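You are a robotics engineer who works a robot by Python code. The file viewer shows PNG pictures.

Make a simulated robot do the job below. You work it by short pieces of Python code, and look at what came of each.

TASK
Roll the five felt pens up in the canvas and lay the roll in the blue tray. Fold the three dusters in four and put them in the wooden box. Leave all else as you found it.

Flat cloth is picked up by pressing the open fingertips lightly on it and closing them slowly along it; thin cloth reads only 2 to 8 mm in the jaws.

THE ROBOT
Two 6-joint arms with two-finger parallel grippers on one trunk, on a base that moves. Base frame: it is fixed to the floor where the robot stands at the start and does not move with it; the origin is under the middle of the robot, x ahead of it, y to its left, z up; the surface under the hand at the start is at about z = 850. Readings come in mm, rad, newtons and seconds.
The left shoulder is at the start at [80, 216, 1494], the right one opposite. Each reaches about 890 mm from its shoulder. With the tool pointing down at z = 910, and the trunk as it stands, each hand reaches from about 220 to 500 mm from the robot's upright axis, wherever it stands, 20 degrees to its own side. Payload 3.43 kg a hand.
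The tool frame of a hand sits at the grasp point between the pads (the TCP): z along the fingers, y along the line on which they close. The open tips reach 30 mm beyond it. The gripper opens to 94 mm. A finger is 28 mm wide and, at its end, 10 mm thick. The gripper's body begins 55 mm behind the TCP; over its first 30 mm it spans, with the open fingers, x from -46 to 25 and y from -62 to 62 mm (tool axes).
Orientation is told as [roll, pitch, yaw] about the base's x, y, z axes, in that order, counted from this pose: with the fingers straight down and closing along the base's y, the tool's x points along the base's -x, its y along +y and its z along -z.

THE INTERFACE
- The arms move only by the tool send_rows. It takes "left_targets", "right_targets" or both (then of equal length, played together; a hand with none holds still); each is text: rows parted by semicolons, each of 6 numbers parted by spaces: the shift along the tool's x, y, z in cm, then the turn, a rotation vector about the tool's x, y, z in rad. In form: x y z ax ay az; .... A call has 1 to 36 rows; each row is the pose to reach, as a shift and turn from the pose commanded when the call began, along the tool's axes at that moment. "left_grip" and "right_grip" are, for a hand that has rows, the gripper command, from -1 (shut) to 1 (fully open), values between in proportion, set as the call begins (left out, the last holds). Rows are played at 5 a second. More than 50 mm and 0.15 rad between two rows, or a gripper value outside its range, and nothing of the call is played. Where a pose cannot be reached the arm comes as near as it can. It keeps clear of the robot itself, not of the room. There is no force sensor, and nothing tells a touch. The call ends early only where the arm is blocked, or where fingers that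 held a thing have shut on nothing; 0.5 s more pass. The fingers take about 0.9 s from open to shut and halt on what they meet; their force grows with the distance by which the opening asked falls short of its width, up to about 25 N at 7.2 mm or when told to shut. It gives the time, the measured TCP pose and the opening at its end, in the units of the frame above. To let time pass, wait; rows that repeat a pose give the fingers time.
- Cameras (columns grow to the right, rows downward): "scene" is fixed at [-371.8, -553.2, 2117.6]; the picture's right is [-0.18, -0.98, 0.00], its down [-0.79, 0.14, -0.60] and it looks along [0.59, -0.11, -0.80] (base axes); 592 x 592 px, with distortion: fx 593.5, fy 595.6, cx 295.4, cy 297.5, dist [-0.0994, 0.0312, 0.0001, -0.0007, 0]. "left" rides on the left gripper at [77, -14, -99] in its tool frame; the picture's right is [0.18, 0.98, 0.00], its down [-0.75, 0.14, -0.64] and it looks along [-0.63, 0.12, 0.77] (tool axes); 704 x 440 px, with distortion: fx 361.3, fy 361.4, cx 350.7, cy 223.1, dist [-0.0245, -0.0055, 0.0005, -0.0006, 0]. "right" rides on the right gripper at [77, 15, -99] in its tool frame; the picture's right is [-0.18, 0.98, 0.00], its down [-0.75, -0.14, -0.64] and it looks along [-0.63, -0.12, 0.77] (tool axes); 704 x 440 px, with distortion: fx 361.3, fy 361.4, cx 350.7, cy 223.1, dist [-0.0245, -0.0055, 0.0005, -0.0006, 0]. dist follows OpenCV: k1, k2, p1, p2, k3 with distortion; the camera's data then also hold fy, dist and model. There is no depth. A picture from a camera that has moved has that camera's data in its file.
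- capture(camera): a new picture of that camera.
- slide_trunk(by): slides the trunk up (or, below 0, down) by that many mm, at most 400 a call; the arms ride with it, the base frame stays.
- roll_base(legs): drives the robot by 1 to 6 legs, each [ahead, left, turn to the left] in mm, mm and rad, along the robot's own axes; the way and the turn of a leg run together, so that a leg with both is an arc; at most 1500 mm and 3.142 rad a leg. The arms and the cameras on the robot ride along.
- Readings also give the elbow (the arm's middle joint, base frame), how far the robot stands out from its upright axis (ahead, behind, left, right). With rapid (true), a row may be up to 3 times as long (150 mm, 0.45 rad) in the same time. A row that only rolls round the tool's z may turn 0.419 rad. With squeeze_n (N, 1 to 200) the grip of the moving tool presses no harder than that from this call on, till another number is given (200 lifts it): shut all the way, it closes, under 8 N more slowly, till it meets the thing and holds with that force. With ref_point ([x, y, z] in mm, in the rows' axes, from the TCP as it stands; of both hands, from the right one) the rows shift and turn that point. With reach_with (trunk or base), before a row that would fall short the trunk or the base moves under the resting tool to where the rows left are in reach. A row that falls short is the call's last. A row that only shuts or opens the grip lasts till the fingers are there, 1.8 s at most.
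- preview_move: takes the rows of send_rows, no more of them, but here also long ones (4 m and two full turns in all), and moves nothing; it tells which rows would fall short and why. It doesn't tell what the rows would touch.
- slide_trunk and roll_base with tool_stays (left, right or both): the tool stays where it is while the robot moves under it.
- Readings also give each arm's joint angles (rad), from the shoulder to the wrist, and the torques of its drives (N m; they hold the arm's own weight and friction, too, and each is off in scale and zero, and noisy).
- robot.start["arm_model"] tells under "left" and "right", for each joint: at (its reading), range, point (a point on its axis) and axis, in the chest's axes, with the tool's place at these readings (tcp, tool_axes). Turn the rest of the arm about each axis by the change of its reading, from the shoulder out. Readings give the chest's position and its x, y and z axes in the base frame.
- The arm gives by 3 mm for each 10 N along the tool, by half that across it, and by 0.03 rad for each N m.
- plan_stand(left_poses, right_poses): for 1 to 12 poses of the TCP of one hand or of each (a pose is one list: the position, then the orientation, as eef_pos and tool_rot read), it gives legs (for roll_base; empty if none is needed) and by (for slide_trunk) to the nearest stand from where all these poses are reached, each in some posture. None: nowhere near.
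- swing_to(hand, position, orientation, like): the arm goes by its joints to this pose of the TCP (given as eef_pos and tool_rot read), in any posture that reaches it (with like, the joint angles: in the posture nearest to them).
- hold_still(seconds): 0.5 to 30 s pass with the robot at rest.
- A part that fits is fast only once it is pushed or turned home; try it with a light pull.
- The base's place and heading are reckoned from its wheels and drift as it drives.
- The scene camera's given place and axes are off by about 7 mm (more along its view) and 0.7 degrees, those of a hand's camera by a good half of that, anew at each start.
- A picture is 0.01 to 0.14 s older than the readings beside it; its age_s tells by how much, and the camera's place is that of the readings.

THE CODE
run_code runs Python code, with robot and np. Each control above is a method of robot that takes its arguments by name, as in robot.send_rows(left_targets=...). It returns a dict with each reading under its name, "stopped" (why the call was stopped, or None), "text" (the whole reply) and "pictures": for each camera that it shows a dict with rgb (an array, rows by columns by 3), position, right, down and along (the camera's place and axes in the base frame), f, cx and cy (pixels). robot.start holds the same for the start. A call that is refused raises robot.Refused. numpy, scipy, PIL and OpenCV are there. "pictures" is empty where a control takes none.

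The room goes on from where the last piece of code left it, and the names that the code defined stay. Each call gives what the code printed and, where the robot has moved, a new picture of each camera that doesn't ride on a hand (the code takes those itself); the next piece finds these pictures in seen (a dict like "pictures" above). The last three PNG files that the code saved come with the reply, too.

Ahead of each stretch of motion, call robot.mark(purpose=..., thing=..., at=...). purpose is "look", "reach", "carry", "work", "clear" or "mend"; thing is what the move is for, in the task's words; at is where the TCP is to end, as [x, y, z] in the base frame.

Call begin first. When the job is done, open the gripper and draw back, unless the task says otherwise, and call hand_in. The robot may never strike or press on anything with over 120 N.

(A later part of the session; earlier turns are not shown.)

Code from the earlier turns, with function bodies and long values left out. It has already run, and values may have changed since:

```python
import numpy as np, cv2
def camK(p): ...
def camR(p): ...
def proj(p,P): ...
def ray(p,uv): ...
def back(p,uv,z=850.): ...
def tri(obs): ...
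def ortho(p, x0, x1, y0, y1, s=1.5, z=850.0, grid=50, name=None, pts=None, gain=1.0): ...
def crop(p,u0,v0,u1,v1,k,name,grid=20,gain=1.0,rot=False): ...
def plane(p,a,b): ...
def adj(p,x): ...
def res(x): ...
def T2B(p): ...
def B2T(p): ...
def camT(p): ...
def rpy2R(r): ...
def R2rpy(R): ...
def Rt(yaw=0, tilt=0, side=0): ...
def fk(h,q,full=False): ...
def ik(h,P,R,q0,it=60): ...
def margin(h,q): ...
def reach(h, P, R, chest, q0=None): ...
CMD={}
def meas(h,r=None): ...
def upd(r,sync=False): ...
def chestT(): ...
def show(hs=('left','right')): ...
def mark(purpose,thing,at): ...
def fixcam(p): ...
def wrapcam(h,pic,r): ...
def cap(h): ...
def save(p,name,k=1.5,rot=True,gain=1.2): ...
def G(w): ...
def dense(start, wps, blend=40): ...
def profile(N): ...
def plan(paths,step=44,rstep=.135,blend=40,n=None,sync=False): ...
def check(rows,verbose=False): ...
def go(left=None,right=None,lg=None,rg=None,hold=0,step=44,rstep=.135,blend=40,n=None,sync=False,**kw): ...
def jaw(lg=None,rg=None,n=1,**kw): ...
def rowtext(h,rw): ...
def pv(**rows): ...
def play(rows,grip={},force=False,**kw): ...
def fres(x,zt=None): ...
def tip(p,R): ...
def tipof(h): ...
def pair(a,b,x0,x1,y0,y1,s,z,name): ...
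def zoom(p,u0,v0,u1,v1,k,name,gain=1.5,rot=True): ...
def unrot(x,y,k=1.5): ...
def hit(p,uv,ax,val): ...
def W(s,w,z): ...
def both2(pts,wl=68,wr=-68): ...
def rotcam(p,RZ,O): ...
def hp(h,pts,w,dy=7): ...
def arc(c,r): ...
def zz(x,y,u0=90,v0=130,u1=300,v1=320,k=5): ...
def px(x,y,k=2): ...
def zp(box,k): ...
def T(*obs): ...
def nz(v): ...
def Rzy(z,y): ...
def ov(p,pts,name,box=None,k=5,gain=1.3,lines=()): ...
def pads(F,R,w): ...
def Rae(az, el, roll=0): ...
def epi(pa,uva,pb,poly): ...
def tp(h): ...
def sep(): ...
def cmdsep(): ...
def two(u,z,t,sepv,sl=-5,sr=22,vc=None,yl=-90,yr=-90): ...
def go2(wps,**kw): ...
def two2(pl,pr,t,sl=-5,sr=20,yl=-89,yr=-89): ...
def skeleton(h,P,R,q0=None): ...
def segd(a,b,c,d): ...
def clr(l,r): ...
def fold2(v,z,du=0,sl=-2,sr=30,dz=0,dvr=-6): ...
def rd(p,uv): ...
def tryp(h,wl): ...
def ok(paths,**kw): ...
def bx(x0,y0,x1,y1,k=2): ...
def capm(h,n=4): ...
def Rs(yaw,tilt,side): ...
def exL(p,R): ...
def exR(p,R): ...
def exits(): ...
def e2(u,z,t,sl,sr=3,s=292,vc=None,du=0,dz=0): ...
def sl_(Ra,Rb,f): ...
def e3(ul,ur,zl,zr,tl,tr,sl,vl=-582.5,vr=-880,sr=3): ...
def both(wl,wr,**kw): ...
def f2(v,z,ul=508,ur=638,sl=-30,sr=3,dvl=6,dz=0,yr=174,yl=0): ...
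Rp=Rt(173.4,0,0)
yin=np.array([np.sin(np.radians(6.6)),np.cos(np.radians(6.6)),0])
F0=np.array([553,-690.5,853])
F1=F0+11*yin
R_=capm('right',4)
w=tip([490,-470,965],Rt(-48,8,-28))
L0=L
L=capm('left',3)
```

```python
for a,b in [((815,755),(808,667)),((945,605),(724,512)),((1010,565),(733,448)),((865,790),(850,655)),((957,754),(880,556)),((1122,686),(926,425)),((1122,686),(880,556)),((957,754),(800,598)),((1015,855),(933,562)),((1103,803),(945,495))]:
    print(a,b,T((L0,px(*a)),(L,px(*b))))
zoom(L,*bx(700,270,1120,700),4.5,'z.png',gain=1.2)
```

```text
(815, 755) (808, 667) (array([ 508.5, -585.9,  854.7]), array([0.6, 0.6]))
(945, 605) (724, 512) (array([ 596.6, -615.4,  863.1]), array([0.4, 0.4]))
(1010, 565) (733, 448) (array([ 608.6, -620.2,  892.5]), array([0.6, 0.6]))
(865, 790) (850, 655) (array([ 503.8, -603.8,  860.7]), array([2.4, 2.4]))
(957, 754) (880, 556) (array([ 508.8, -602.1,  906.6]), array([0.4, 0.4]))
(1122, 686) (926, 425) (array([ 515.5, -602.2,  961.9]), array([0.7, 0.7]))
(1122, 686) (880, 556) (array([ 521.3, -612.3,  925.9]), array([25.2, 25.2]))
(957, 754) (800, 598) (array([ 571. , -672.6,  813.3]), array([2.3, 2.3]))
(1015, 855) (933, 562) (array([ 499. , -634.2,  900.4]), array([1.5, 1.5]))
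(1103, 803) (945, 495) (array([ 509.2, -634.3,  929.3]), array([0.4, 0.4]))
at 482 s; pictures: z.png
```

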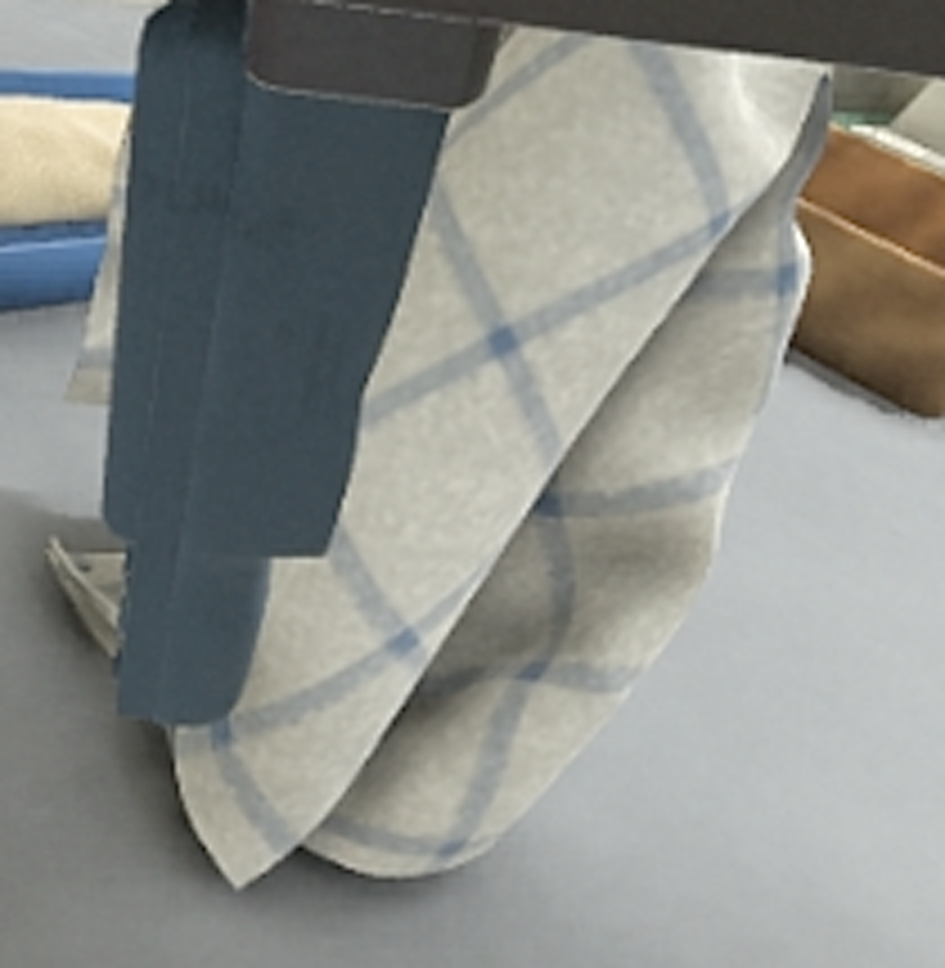

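```python
wr=[tip([557,-685,990],Rt(175,3,10)),tip([556,-745,920],Rt(178,2,20)),tip([555,-785,878],Rt(180,0,24)),tip([555,-800,866],Rt(180,0,24))]
print(ok({'right':wr}))
mark('mend','white duster, lay it back flat',wr[-1][0])
try:
    r=go(right=wr,step=26)
except Exception as e: print('ERR',e)
show()
R_=cap('right'); L=cap('left'); save(R_,'r.png',2); save(L,'l.png',2)
```

```text
UNREACHABLE right 6 [ 555. -812.  893.] [-0.14  0.07  0.    1.45  0.42 -1.46 -3.  ] 6.1
(False, 'every row is in reach')
UNREACHABLE right 10 [ 555. -812.  893.] [-0.14  0.07  0.    1.45  0.42 -1.46 -3.  ] 6.1
ERR unreachable
left at [ 485.5 -455.4  991. ] err [-0.5  0.5 -0.2] [-0.001 -0.004 -0.001] w 19.9 q [ 0.52 -0.1   0.    1.91  0.52 -1.9  -1.21]
right at [ 556.1 -645.  1065.8] err [ 0.2 -0.   0.9] [ 0.002  0.01  -0.002] w 11.2 q [-0.7   0.38  0.    1.63 -0.04 -1.96 -2.32]
t 481.7 stopped None chest [ 101.8 -733.9 1493.4]
at 482 s; pictures: scene, r.png, l.png
```

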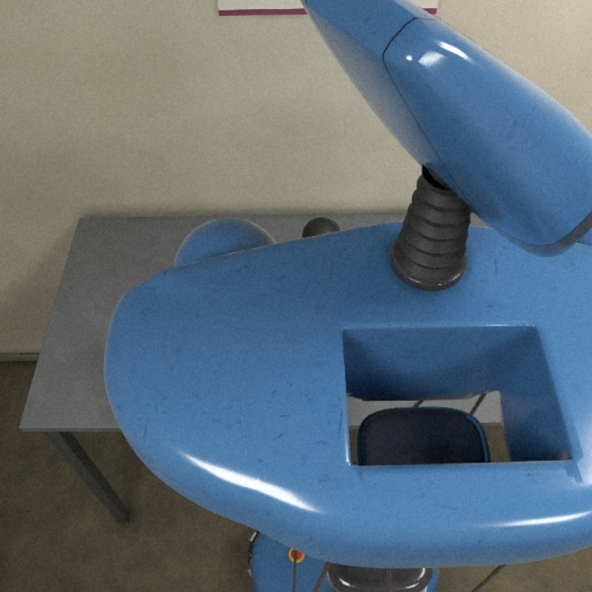

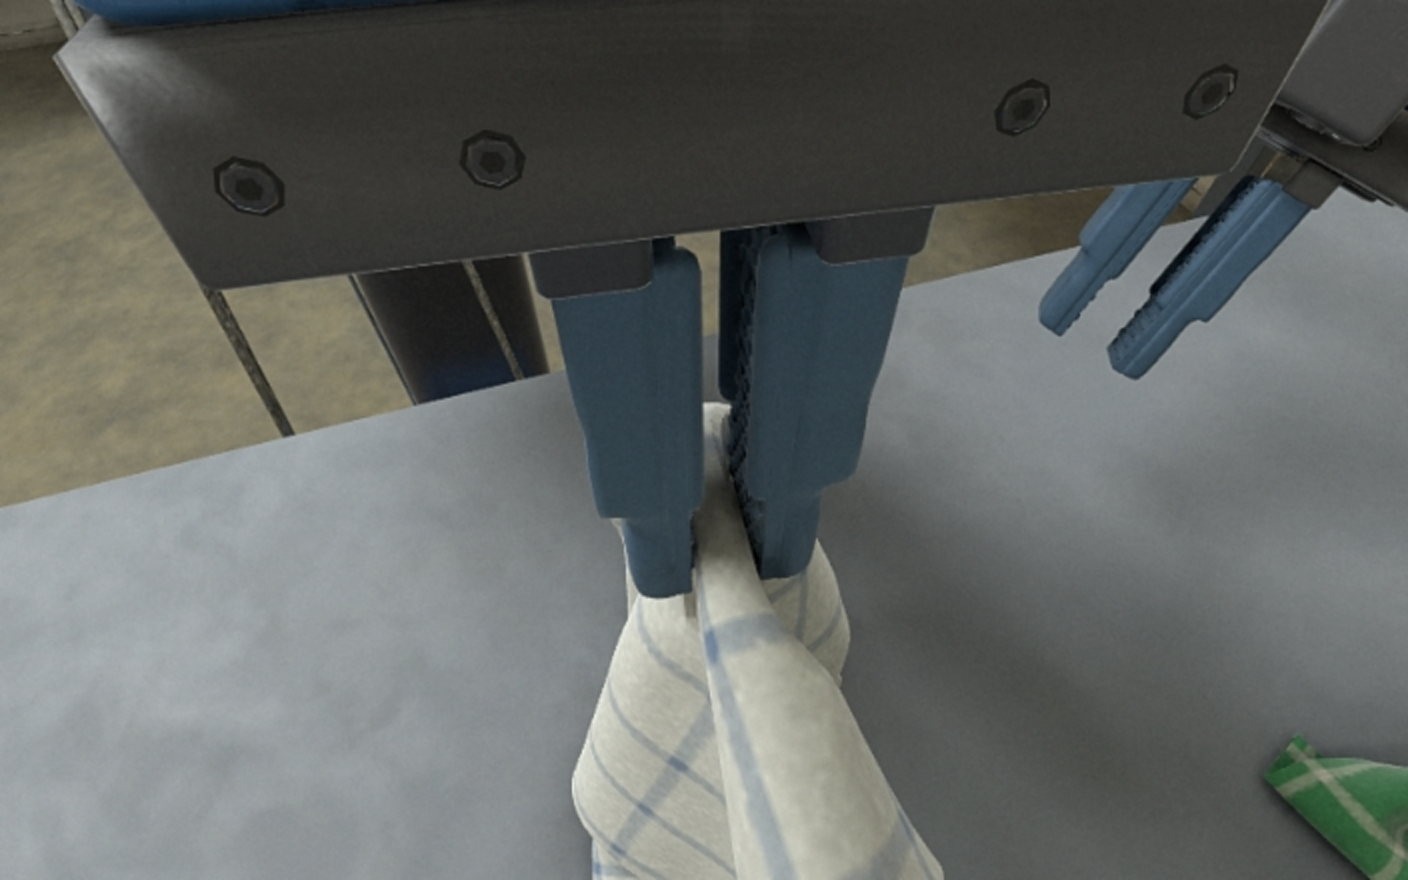

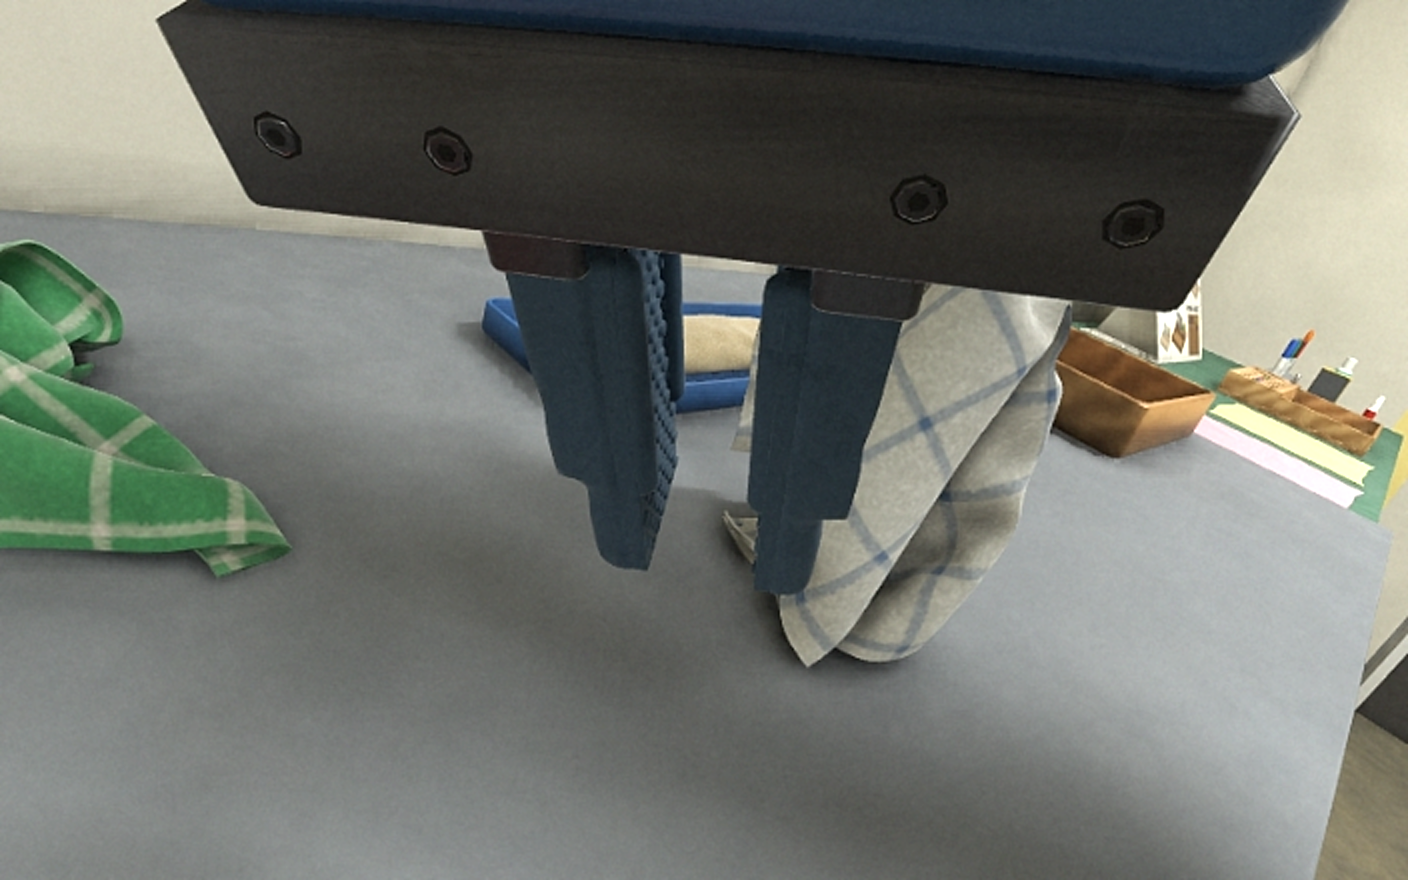

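```python
wr=[tip([557,-685,990],Rt(173,3,8)),tip([556,-745,920],Rt(174,2,14)),tip([555,-785,878],Rt(174,0,16)),tip([555,-800,866],Rt(174,0,16))]
print(ok({'right':wr}))
mark('mend','white duster, lay it back flat',wr[-1][0])
try:
    r=go(right=wr,step=26)
except Exception as e: print('ERR',e)
show()
R_=cap('right'); L=cap('left'); save(R_,'r.png',2); save(L,'l.png',2)
```

```text
(True, 'every row is in reach')
left at [ 485.8 -456.1  991.5] err [-0.2 -0.1  0.3] [-0.001 -0.004 -0.   ] w 19.9 q [ 0.52 -0.1   0.    1.91  0.52 -1.9  -1.21]
right at [ 553.9 -808.6  895.4] err [-1.1 -0.3  0.6] [0.    0.002 0.003] w 11.2 q [-0.22  0.08  0.    1.48  0.27 -1.5  -2.83]
t 484.2 stopped None chest [ 101.5 -734.  1493.4]
at 484 s; pictures: scene, r.png, l.png
```

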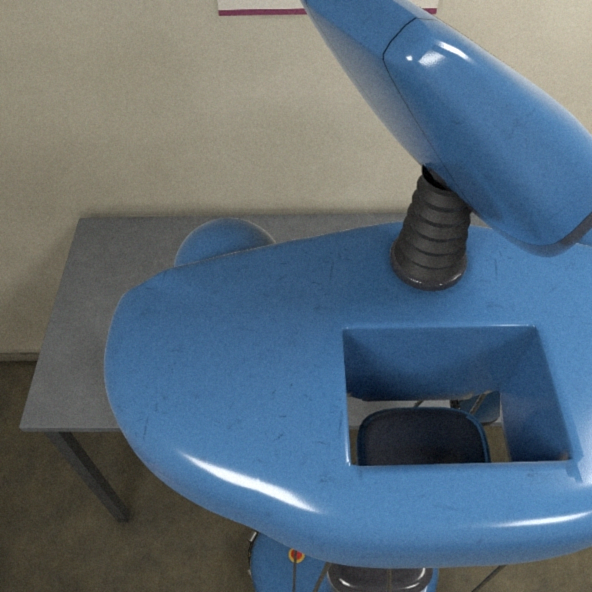

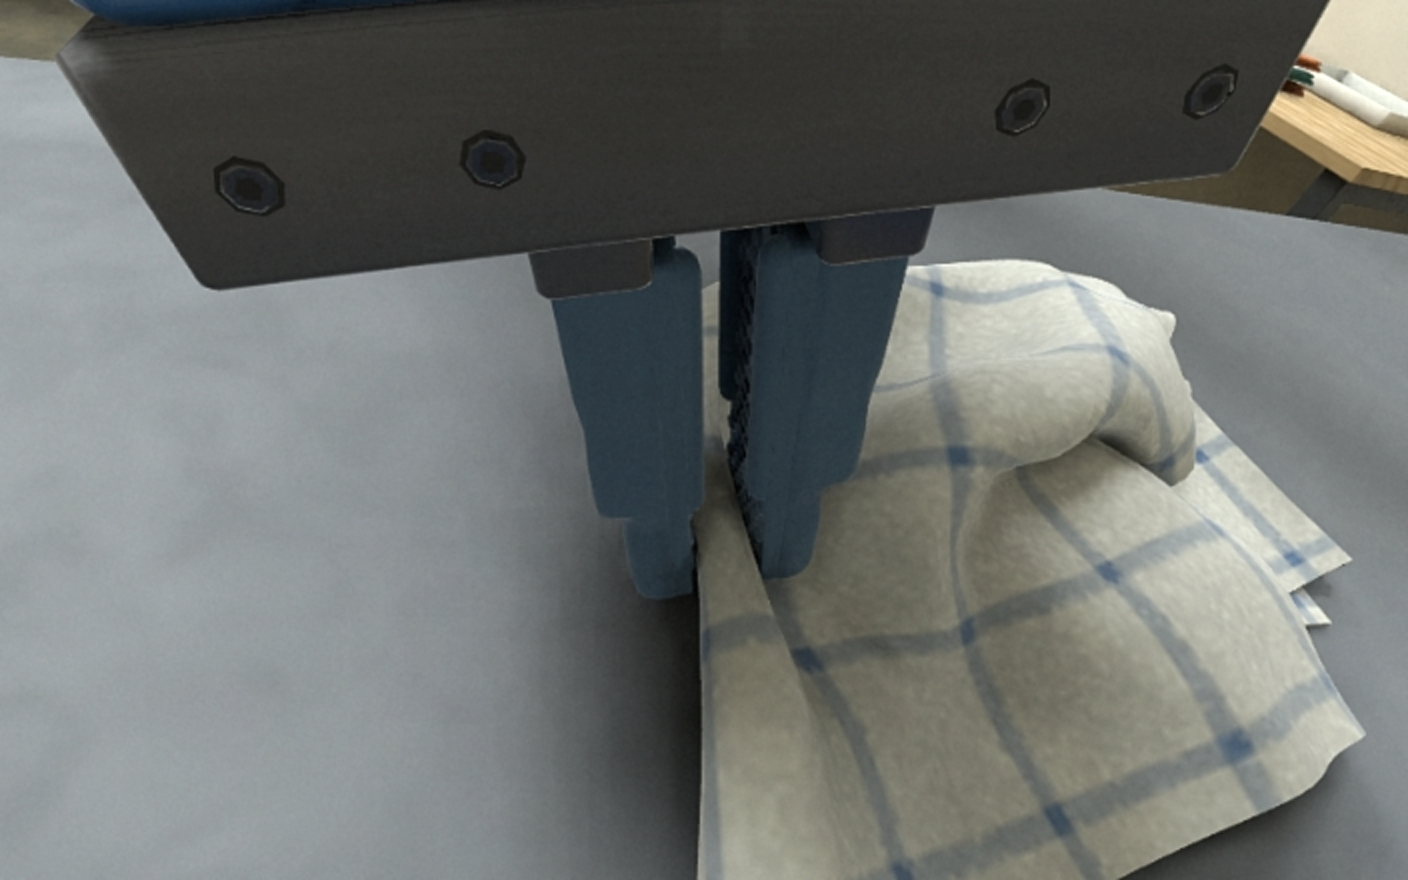

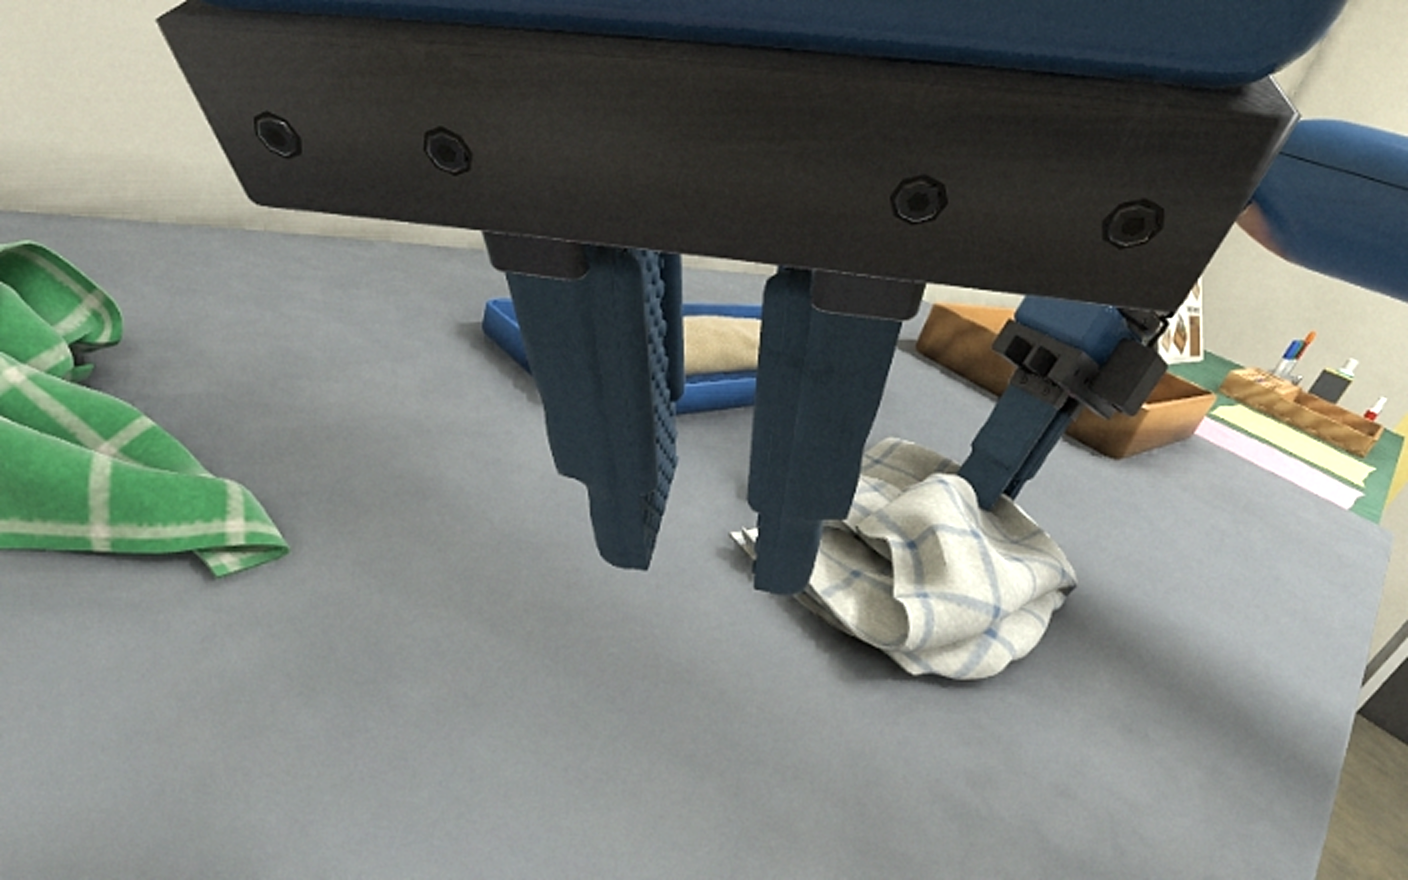

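```python
wr=[tip([556,-806,895],Rt(174,0,14)),tip([590,-770,965],Rt(150,2,12))]
print(ok({'right':wr}))
mark('mend','white duster, let go to fold it anew',wr[-1][0])
try:
    r=go(right=wr,rg=36,step=22,blend=20)
except Exception as e: print('ERR',e)
show()
R_=capm('right',2); L=capm('left',2); save(R_,'r.png',2); save(L,'l.png',2)
```

```text
(True, 'every row is in reach')
left at [ 485.9 -456.   991.4] err [-0.1 -0.   0.2] [-0.001 -0.004 -0.   ] w 19.9 q [ 0.52 -0.1   0.    1.91  0.52 -1.9  -1.21]
right at [ 589.3 -775.9  995.1] err [0.3 0.3 0.8] [ 0.003 -0.001  0.001] w 36.3 q [-0.31  0.19  0.    1.66  0.19 -1.74 -2.26]
t 486.2 stopped None chest [ 101.7 -733.9 1493.4]
motion px 0
motion px 105999
at 486 s; pictures: scene, r.png, l.png
```

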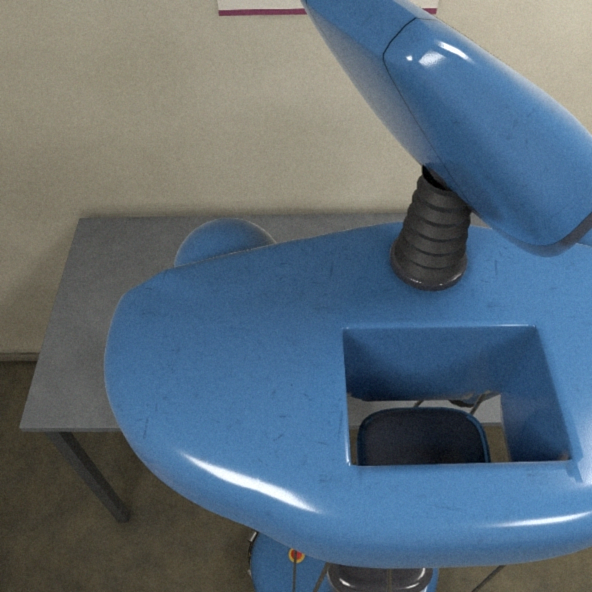

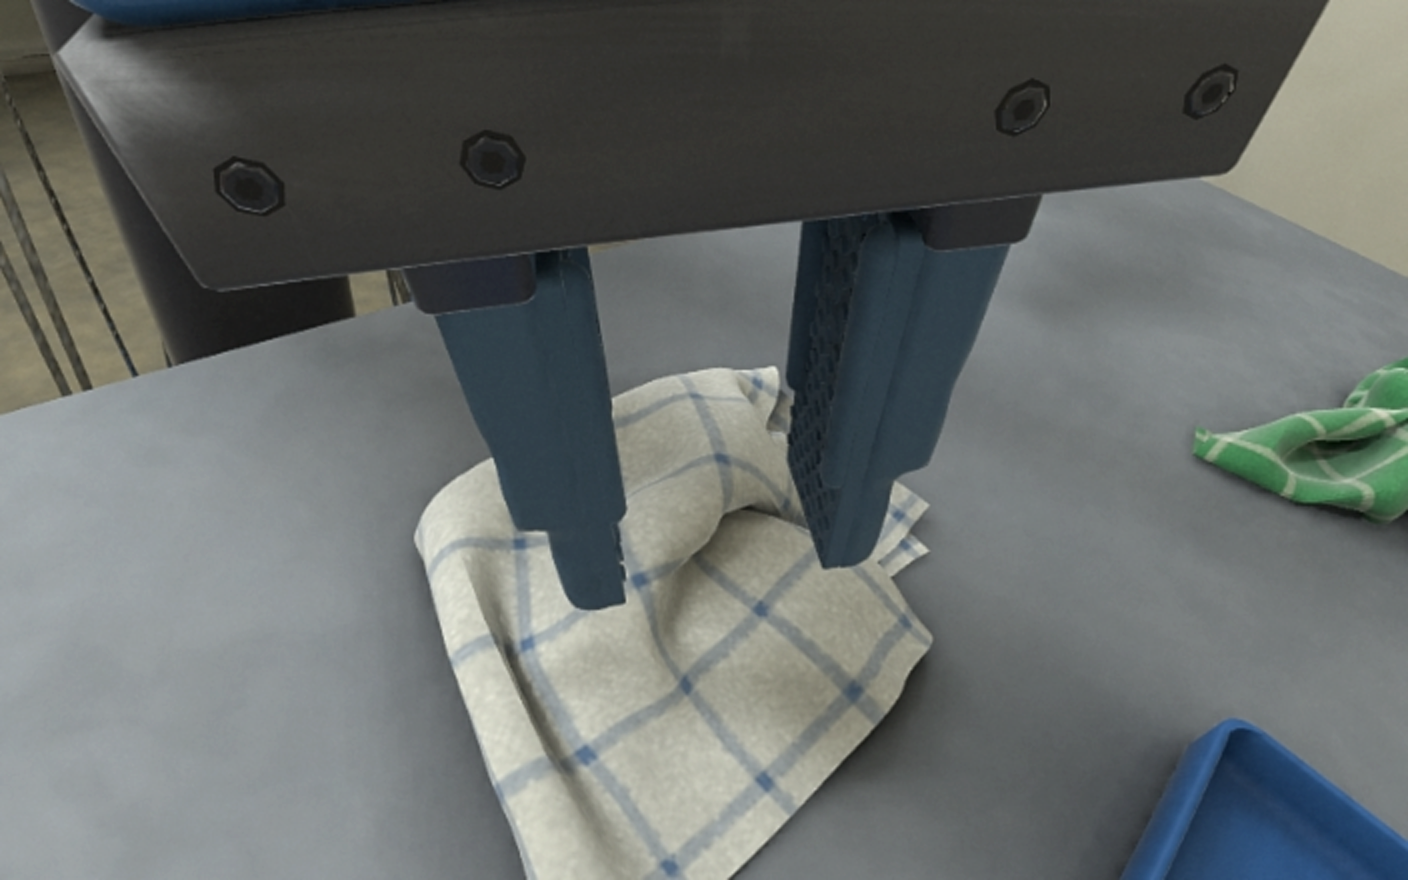

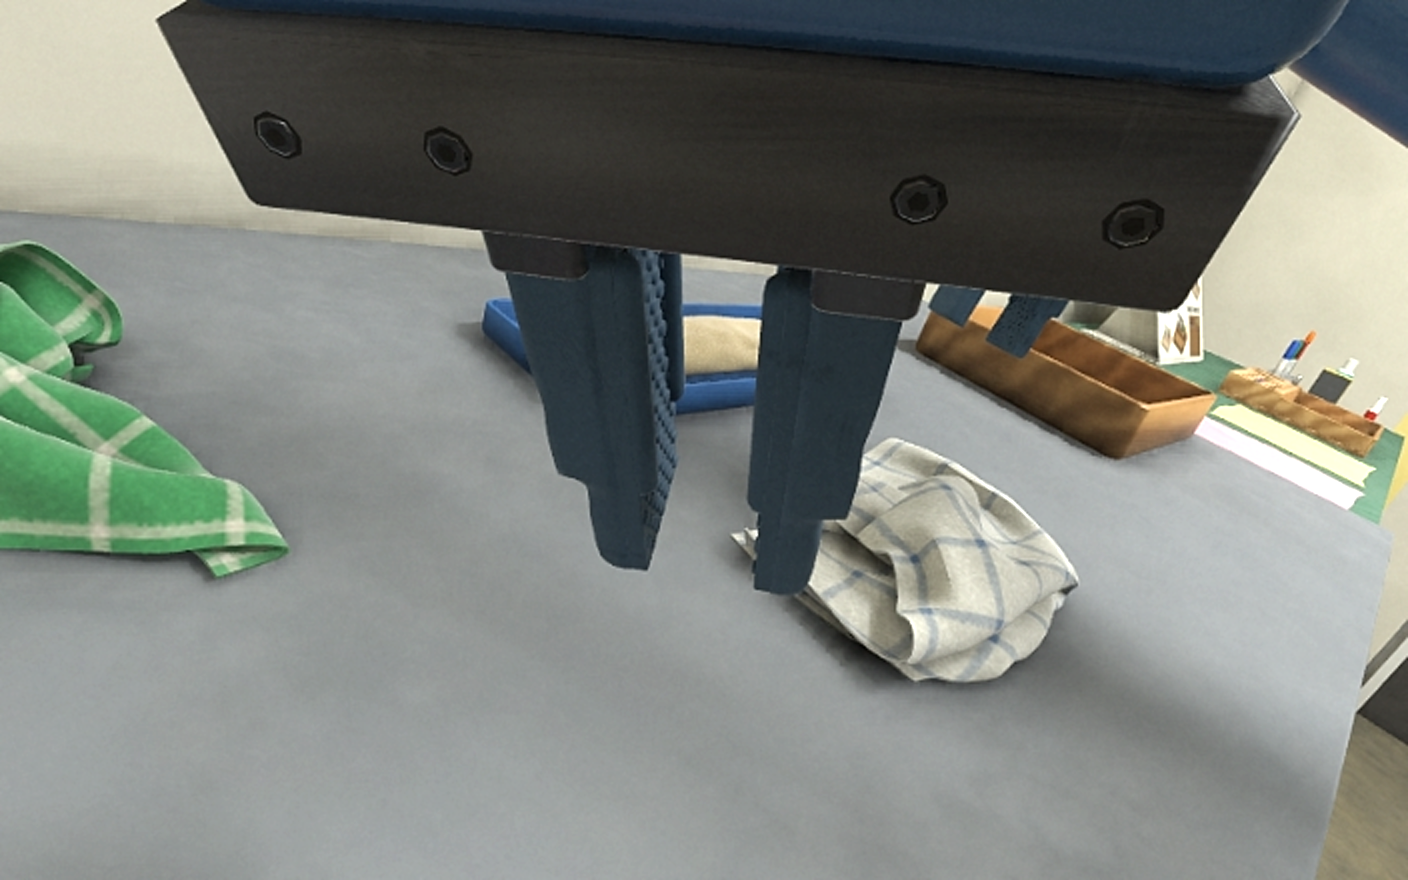

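```python
R_=capm('right',5); L=capm('left',5)
bR=bx(760,440,980,760); bL=bx(700,480,860,640)
zoom(R_,*bR,6,'z.png',gain=1.2); zoom(L,*bL,10,'z2.png',gain=1.2)
for a in [(929,506),(929,551),(933,638)]:
    for b in [(729,535),(747,528)]:
        print(a,b,T((R_,px(*a)),(L,px(*b))))
print([back(R_,px(933,638),z).round() for z in (852,860,870,880)])
ortho(R_,430,720,-860,-560,s=3,z=856,name='o.png')
```

```text
motion px 0
motion px 18415
(929, 506) (729, 535) (array([ 584.2, -608.8,  860.4]), array([0.3, 0.3]))
(929, 506) (747, 528) (array([ 583.6, -615.8,  865.3]), array([2.2, 2.2]))
(929, 551) (729, 535) (array([ 595.4, -621.2,  850.8]), array([1.7, 1.7]))
(929, 551) (747, 528) (array([ 594.5, -628.3,  856.2]), array([4.2, 4.2]))
(933, 638) (729, 535) (array([ 616.5, -643.4,  833.8]), array([5.9, 5.9]))
(933, 638) (747, 528) (array([ 614.9, -650.6,  840.3]), array([8.6, 8.6]))
[array([ 623., -655.,  852.]), array([ 624., -662.,  860.]), array([ 625., -670.,  870.]), array([ 626., -679.,  880.])]
at 486 s; pictures: z.png, z2.png, o.png
```

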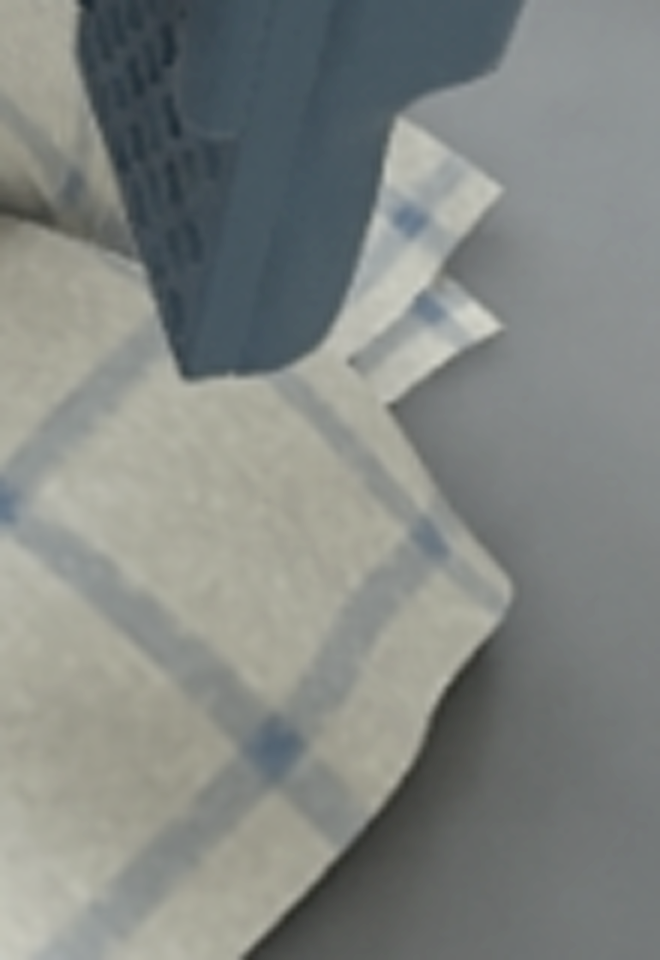

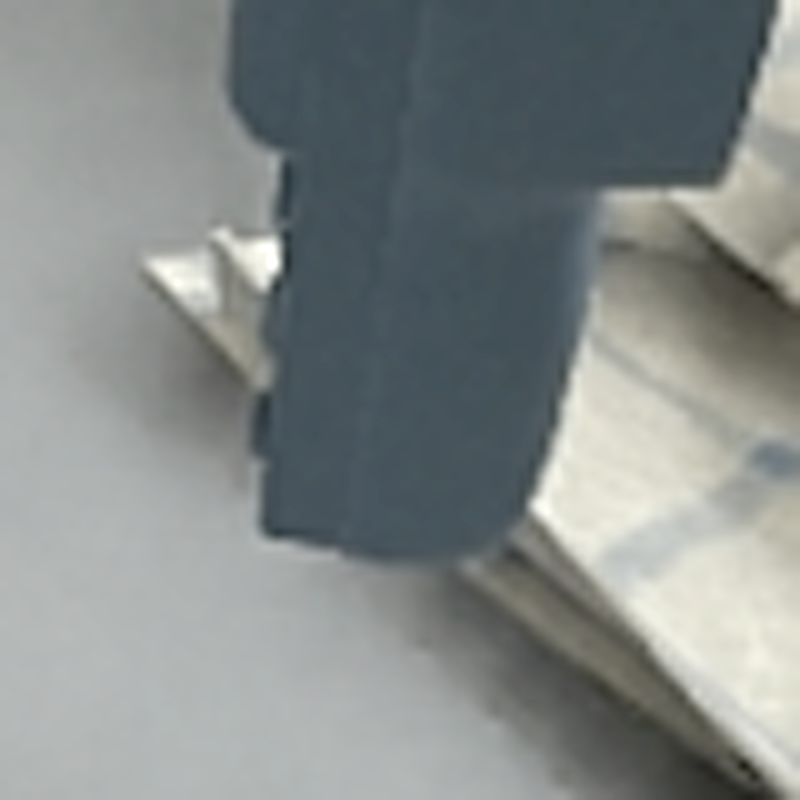

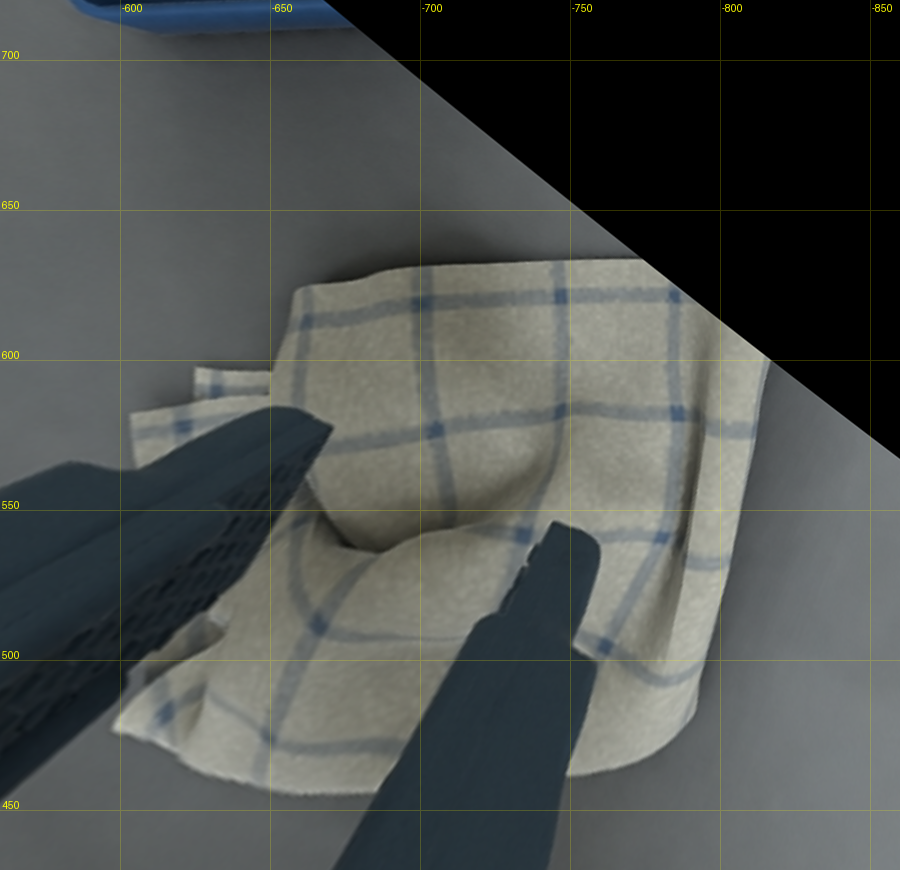

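```python
wl=[tip([570,-540,930],Rt(-20,8,-36)),tip([621,-605,888],Rt(0,4,-42))]
print(ok({'left':wl}),clr(wl[-1],CMD['right']))
mark('mend','white duster, take a corner again',wl[-1][0])
try:
    r=go(left=wl,lg=26,step=36,blend=60)
except Exception as e: print('ERR',e)
show()
R0=R_
R_=capm('right',2); L=capm('left',3); save(R_,'r.png',2); save(L,'l.png',2)
```

```text
(True, 'every row is in reach') {'el': 0.0, 'er': 0.0, 'ml': 0.51, 'mr': 0.27, 'ff': 377, 'fh': 334, 'hf': 366, 'hh': 260, 'q7': (np.float64(-0.26), np.float64(-2.26))}
left at [ 618.7 -585.5  910.5] err [-0.3 -0.6  0.3] [ 0.003 -0.001  0.002] w 25.8 q [ 0.16  0.24  0.    1.17  0.74 -1.49 -0.25]
right at [ 589.2 -776.   994.5] err [0.3 0.2 0.2] [0.004 0.001 0.004] w 36.3 q [-0.31  0.19  0.    1.66  0.2  -1.74 -2.26]
t 488.3 stopped None chest [ 102.1 -734.  1493.4]
motion px 0
motion px 0
at 488 s; pictures: scene, r.png, l.png
```

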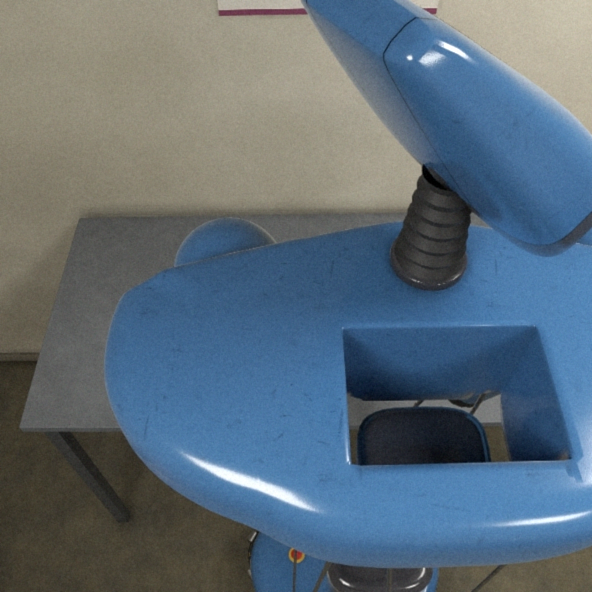

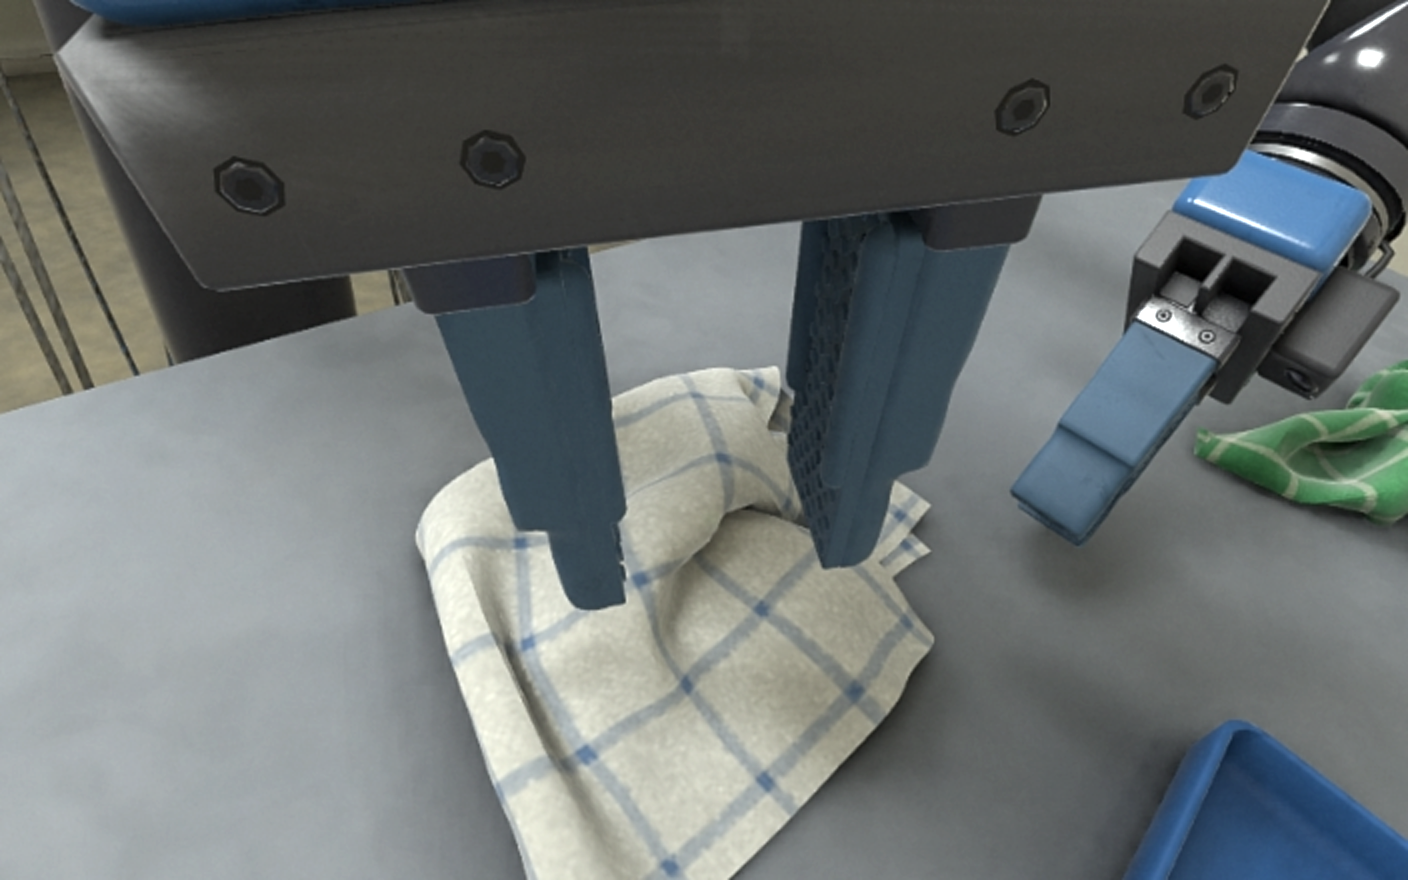

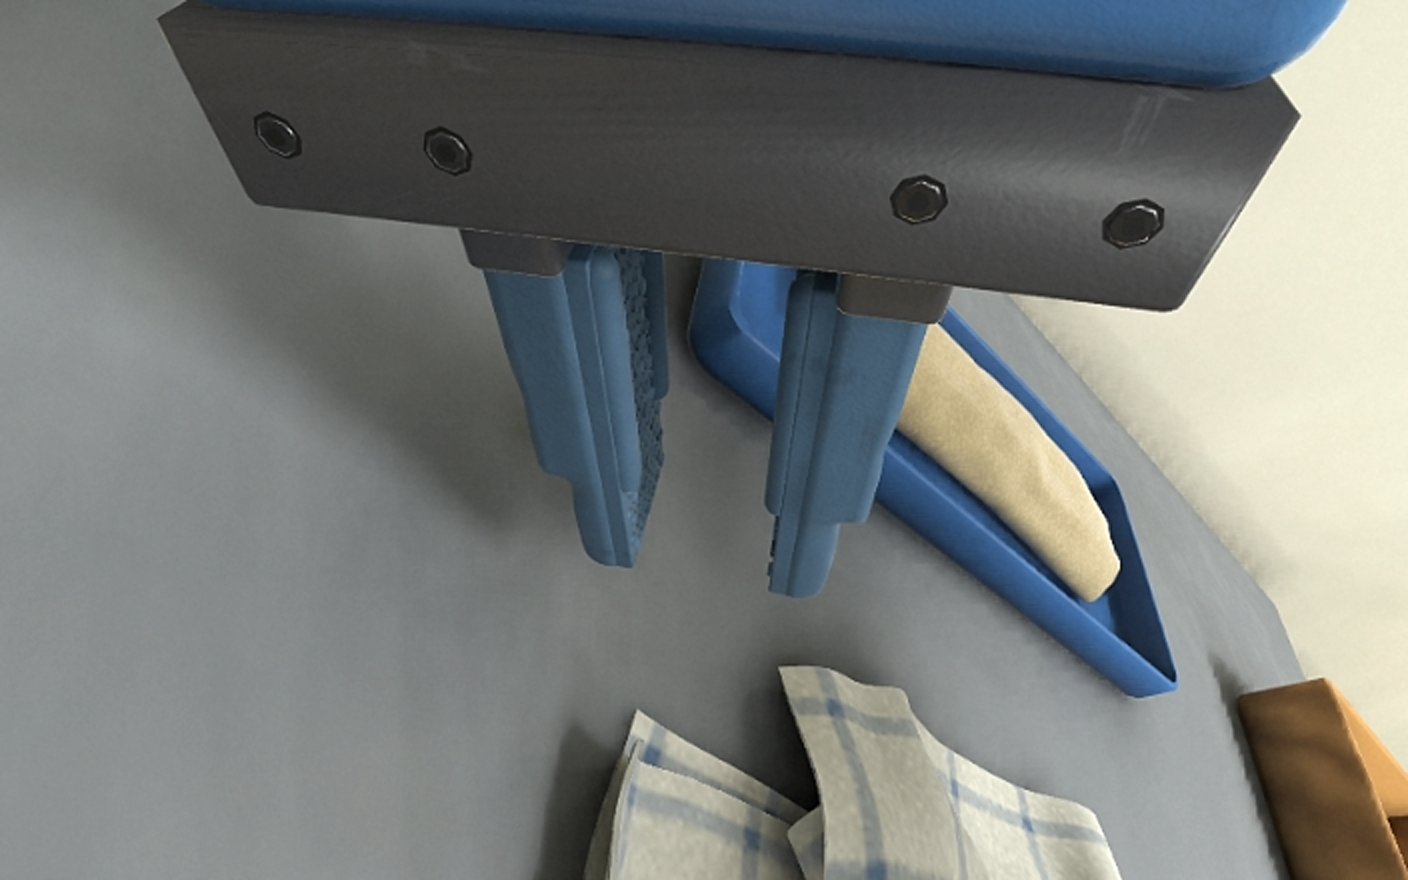

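```python
R_=capm('right',4); L=capm('left',4)
bL=bx(600,640,1000,880); bR=bx(760,520,980,780)
zoom(L,*bL,5,'z2.png',gain=1.2); zoom(R_,*bR,6,'z.png',gain=1.2)
print('x1',T((R_,px(908,622)),(L,px(834,708))))
print('tip',T((R_,px(932,641)),(L,px(778,667))),T((R_,px(932,641)),(L,px(822,667))))
print('far edge kink',T((R_,px(905,680)),(L,px(865,684))),T((R_,px(895,700)),(L,px(903,688))))
print('x2',T((R_,px(855,691)),(L,px(915,728))))
print('x(1,2)',T((R_,px(822,540)),(L,px(877,875))))
print('FL',T((R_,px(929,551)),(L,px(638,710))),'TR',T((R_,px(929,506)),(L,px(634,758))))
```

```text
motion px 0
motion px 0
x1 (array([ 613.4, -671.3,  866.3]), array([1.6, 1.6]))
tip (array([ 622.6, -660.6,  855.2]), array([1.4, 1.4])) (array([ 623.6, -668.2,  864.2]), array([1.2, 1.2]))
far edge kink (array([ 627.1, -688. ,  863.1]), array([0.9, 0.9])) (array([ 629.9, -699.9,  867.5]), array([0.8, 0.8]))
x2 (array([ 620.3, -707.3,  866.1]), array([0., 0.]))
x(1,2) (array([ 574.3, -677.9,  875.4]), array([0.3, 0.3]))
FL (array([ 595.4, -621.9,  851.2]), array([1.3, 1.3])) TR (array([ 581.9, -614.8,  863.7]), array([2.9, 2.9]))
at 488 s; pictures: z2.png, z.png
```

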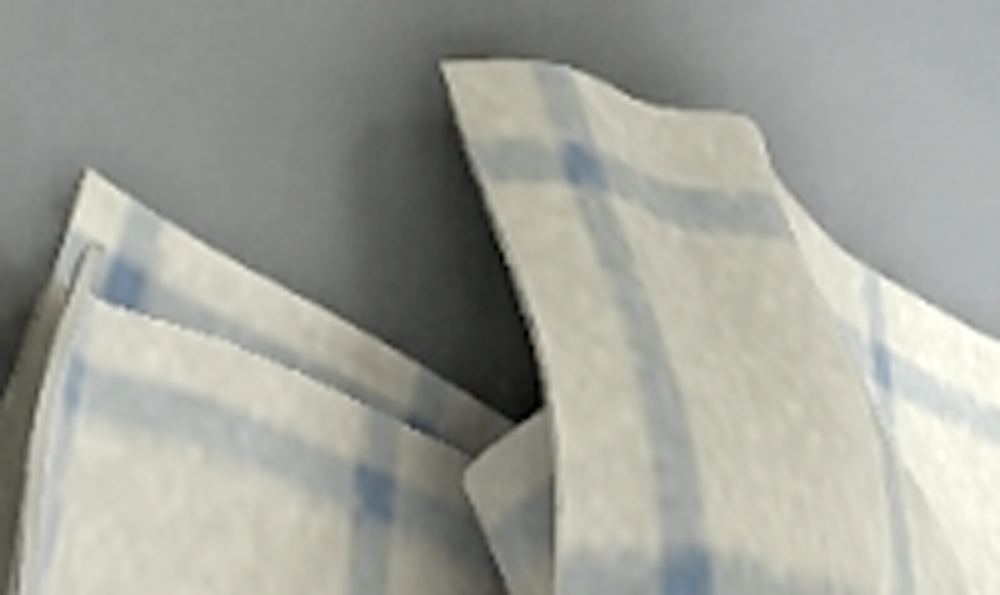

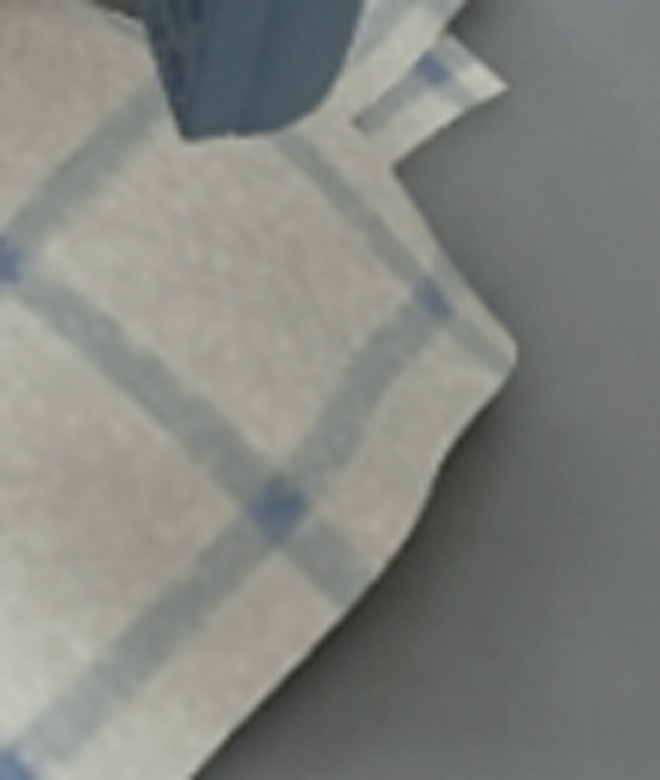

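```python
Rg=Rt(-88,0,0)
wl=[tip([623,-645,900],Rt(-50,2,-18)),tip([623,-675,888],Rg),tip([623,-675,854],Rg)]
wr=[tip([570,-850,975],Rt(120,10,30)),tip([555,-900,978],Rt(100,16,48)),tip([545,-915,980],Rt(90,20,55))]
print(np.round(Rae(62,26),2),np.round(Rt(90,20,55),2),sep='\n')
rows,f,t=both(wl,wr,step=26,blend=14,rstep=0.14); print(f,t,check(rows,True))
```

```text
[[-0.21 -0.88  0.42]
 [-0.39  0.47  0.79]
 [-0.9   0.   -0.44]]
[[ 0.15 -0.94  0.29]
 [-0.58  0.15  0.8 ]
 [-0.8  -0.29 -0.52]]
left 16 rows; margin 0.44 jump 0.08 end [-0.35  0.35  0.    1.1  -0.   -1.44 -1.19]
right 16 rows; margin 0.27 jump 0.1 end [ 0.49 -0.07  0.    1.67  1.02 -1.7  -1.96]
[381, 389, 397, 404, 410, 414, 409, 405, 402, 406, 419, 416, 411, 409, 410, 410] every row is in reach True
at 488 s; pictures: scene
```

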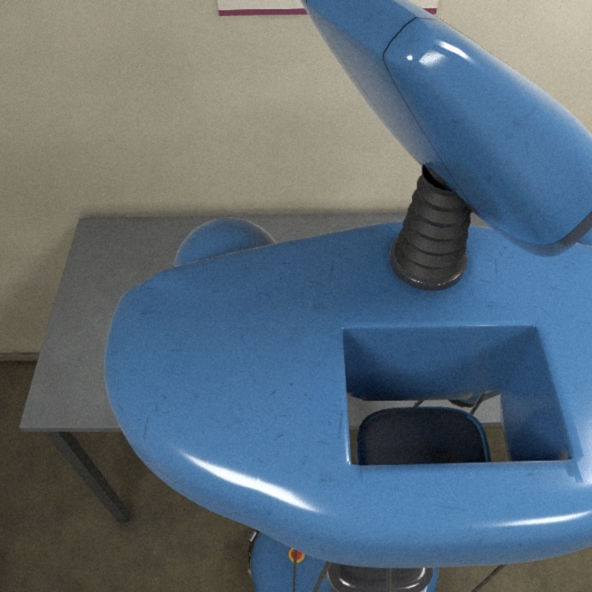

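```python
wr=[tip([570,-850,975],Rt(120,10,30)),tip([550,-905,980],sl_(Rt(120,10,30),Rae(62,24),0.7)),tip([535,-930,982],Rae(62,24))]
rows,f,t=both(wl,wr,step=26,blend=14,rstep=0.14); print(t,check(rows,True))
mark('mend','white duster, take a corner again',wl[-1][0])
try:
    r=play(rows,{'left':34,'right':60})
except Exception as e: print('ERR',e)
show()
R_=capm('right',2); L=capm('left',3); save(R_,'r.png',2); save(L,'l.png',2)
```

```text
left 18 rows; margin 0.44 jump 0.08 end [-0.35  0.35  0.    1.1  -0.   -1.44 -1.19]
right 18 rows; margin 0.27 jump 0.08 end [ 0.6  -0.13  0.    1.66  1.15 -1.65 -1.66]
every row is in reach True
left at [ 623.  -675.3  885.6] err [ 0.  -0.3  1.6] [-0.002  0.002  0.002] w 33.8 q [-0.34  0.35  0.    1.1   0.   -1.45 -1.19]
right at [ 521.2 -954.   995.1] err [-0.9  0.2  0.9] [0.004 0.003 0.001] w 60.2 q [ 0.6  -0.13  0.    1.66  1.15 -1.65 -1.65]
t 492.3 stopped None chest [ 100.9 -734.2 1493.4]
motion px 174900
motion px 0
at 492 s; pictures: scene, r.png, l.png
```

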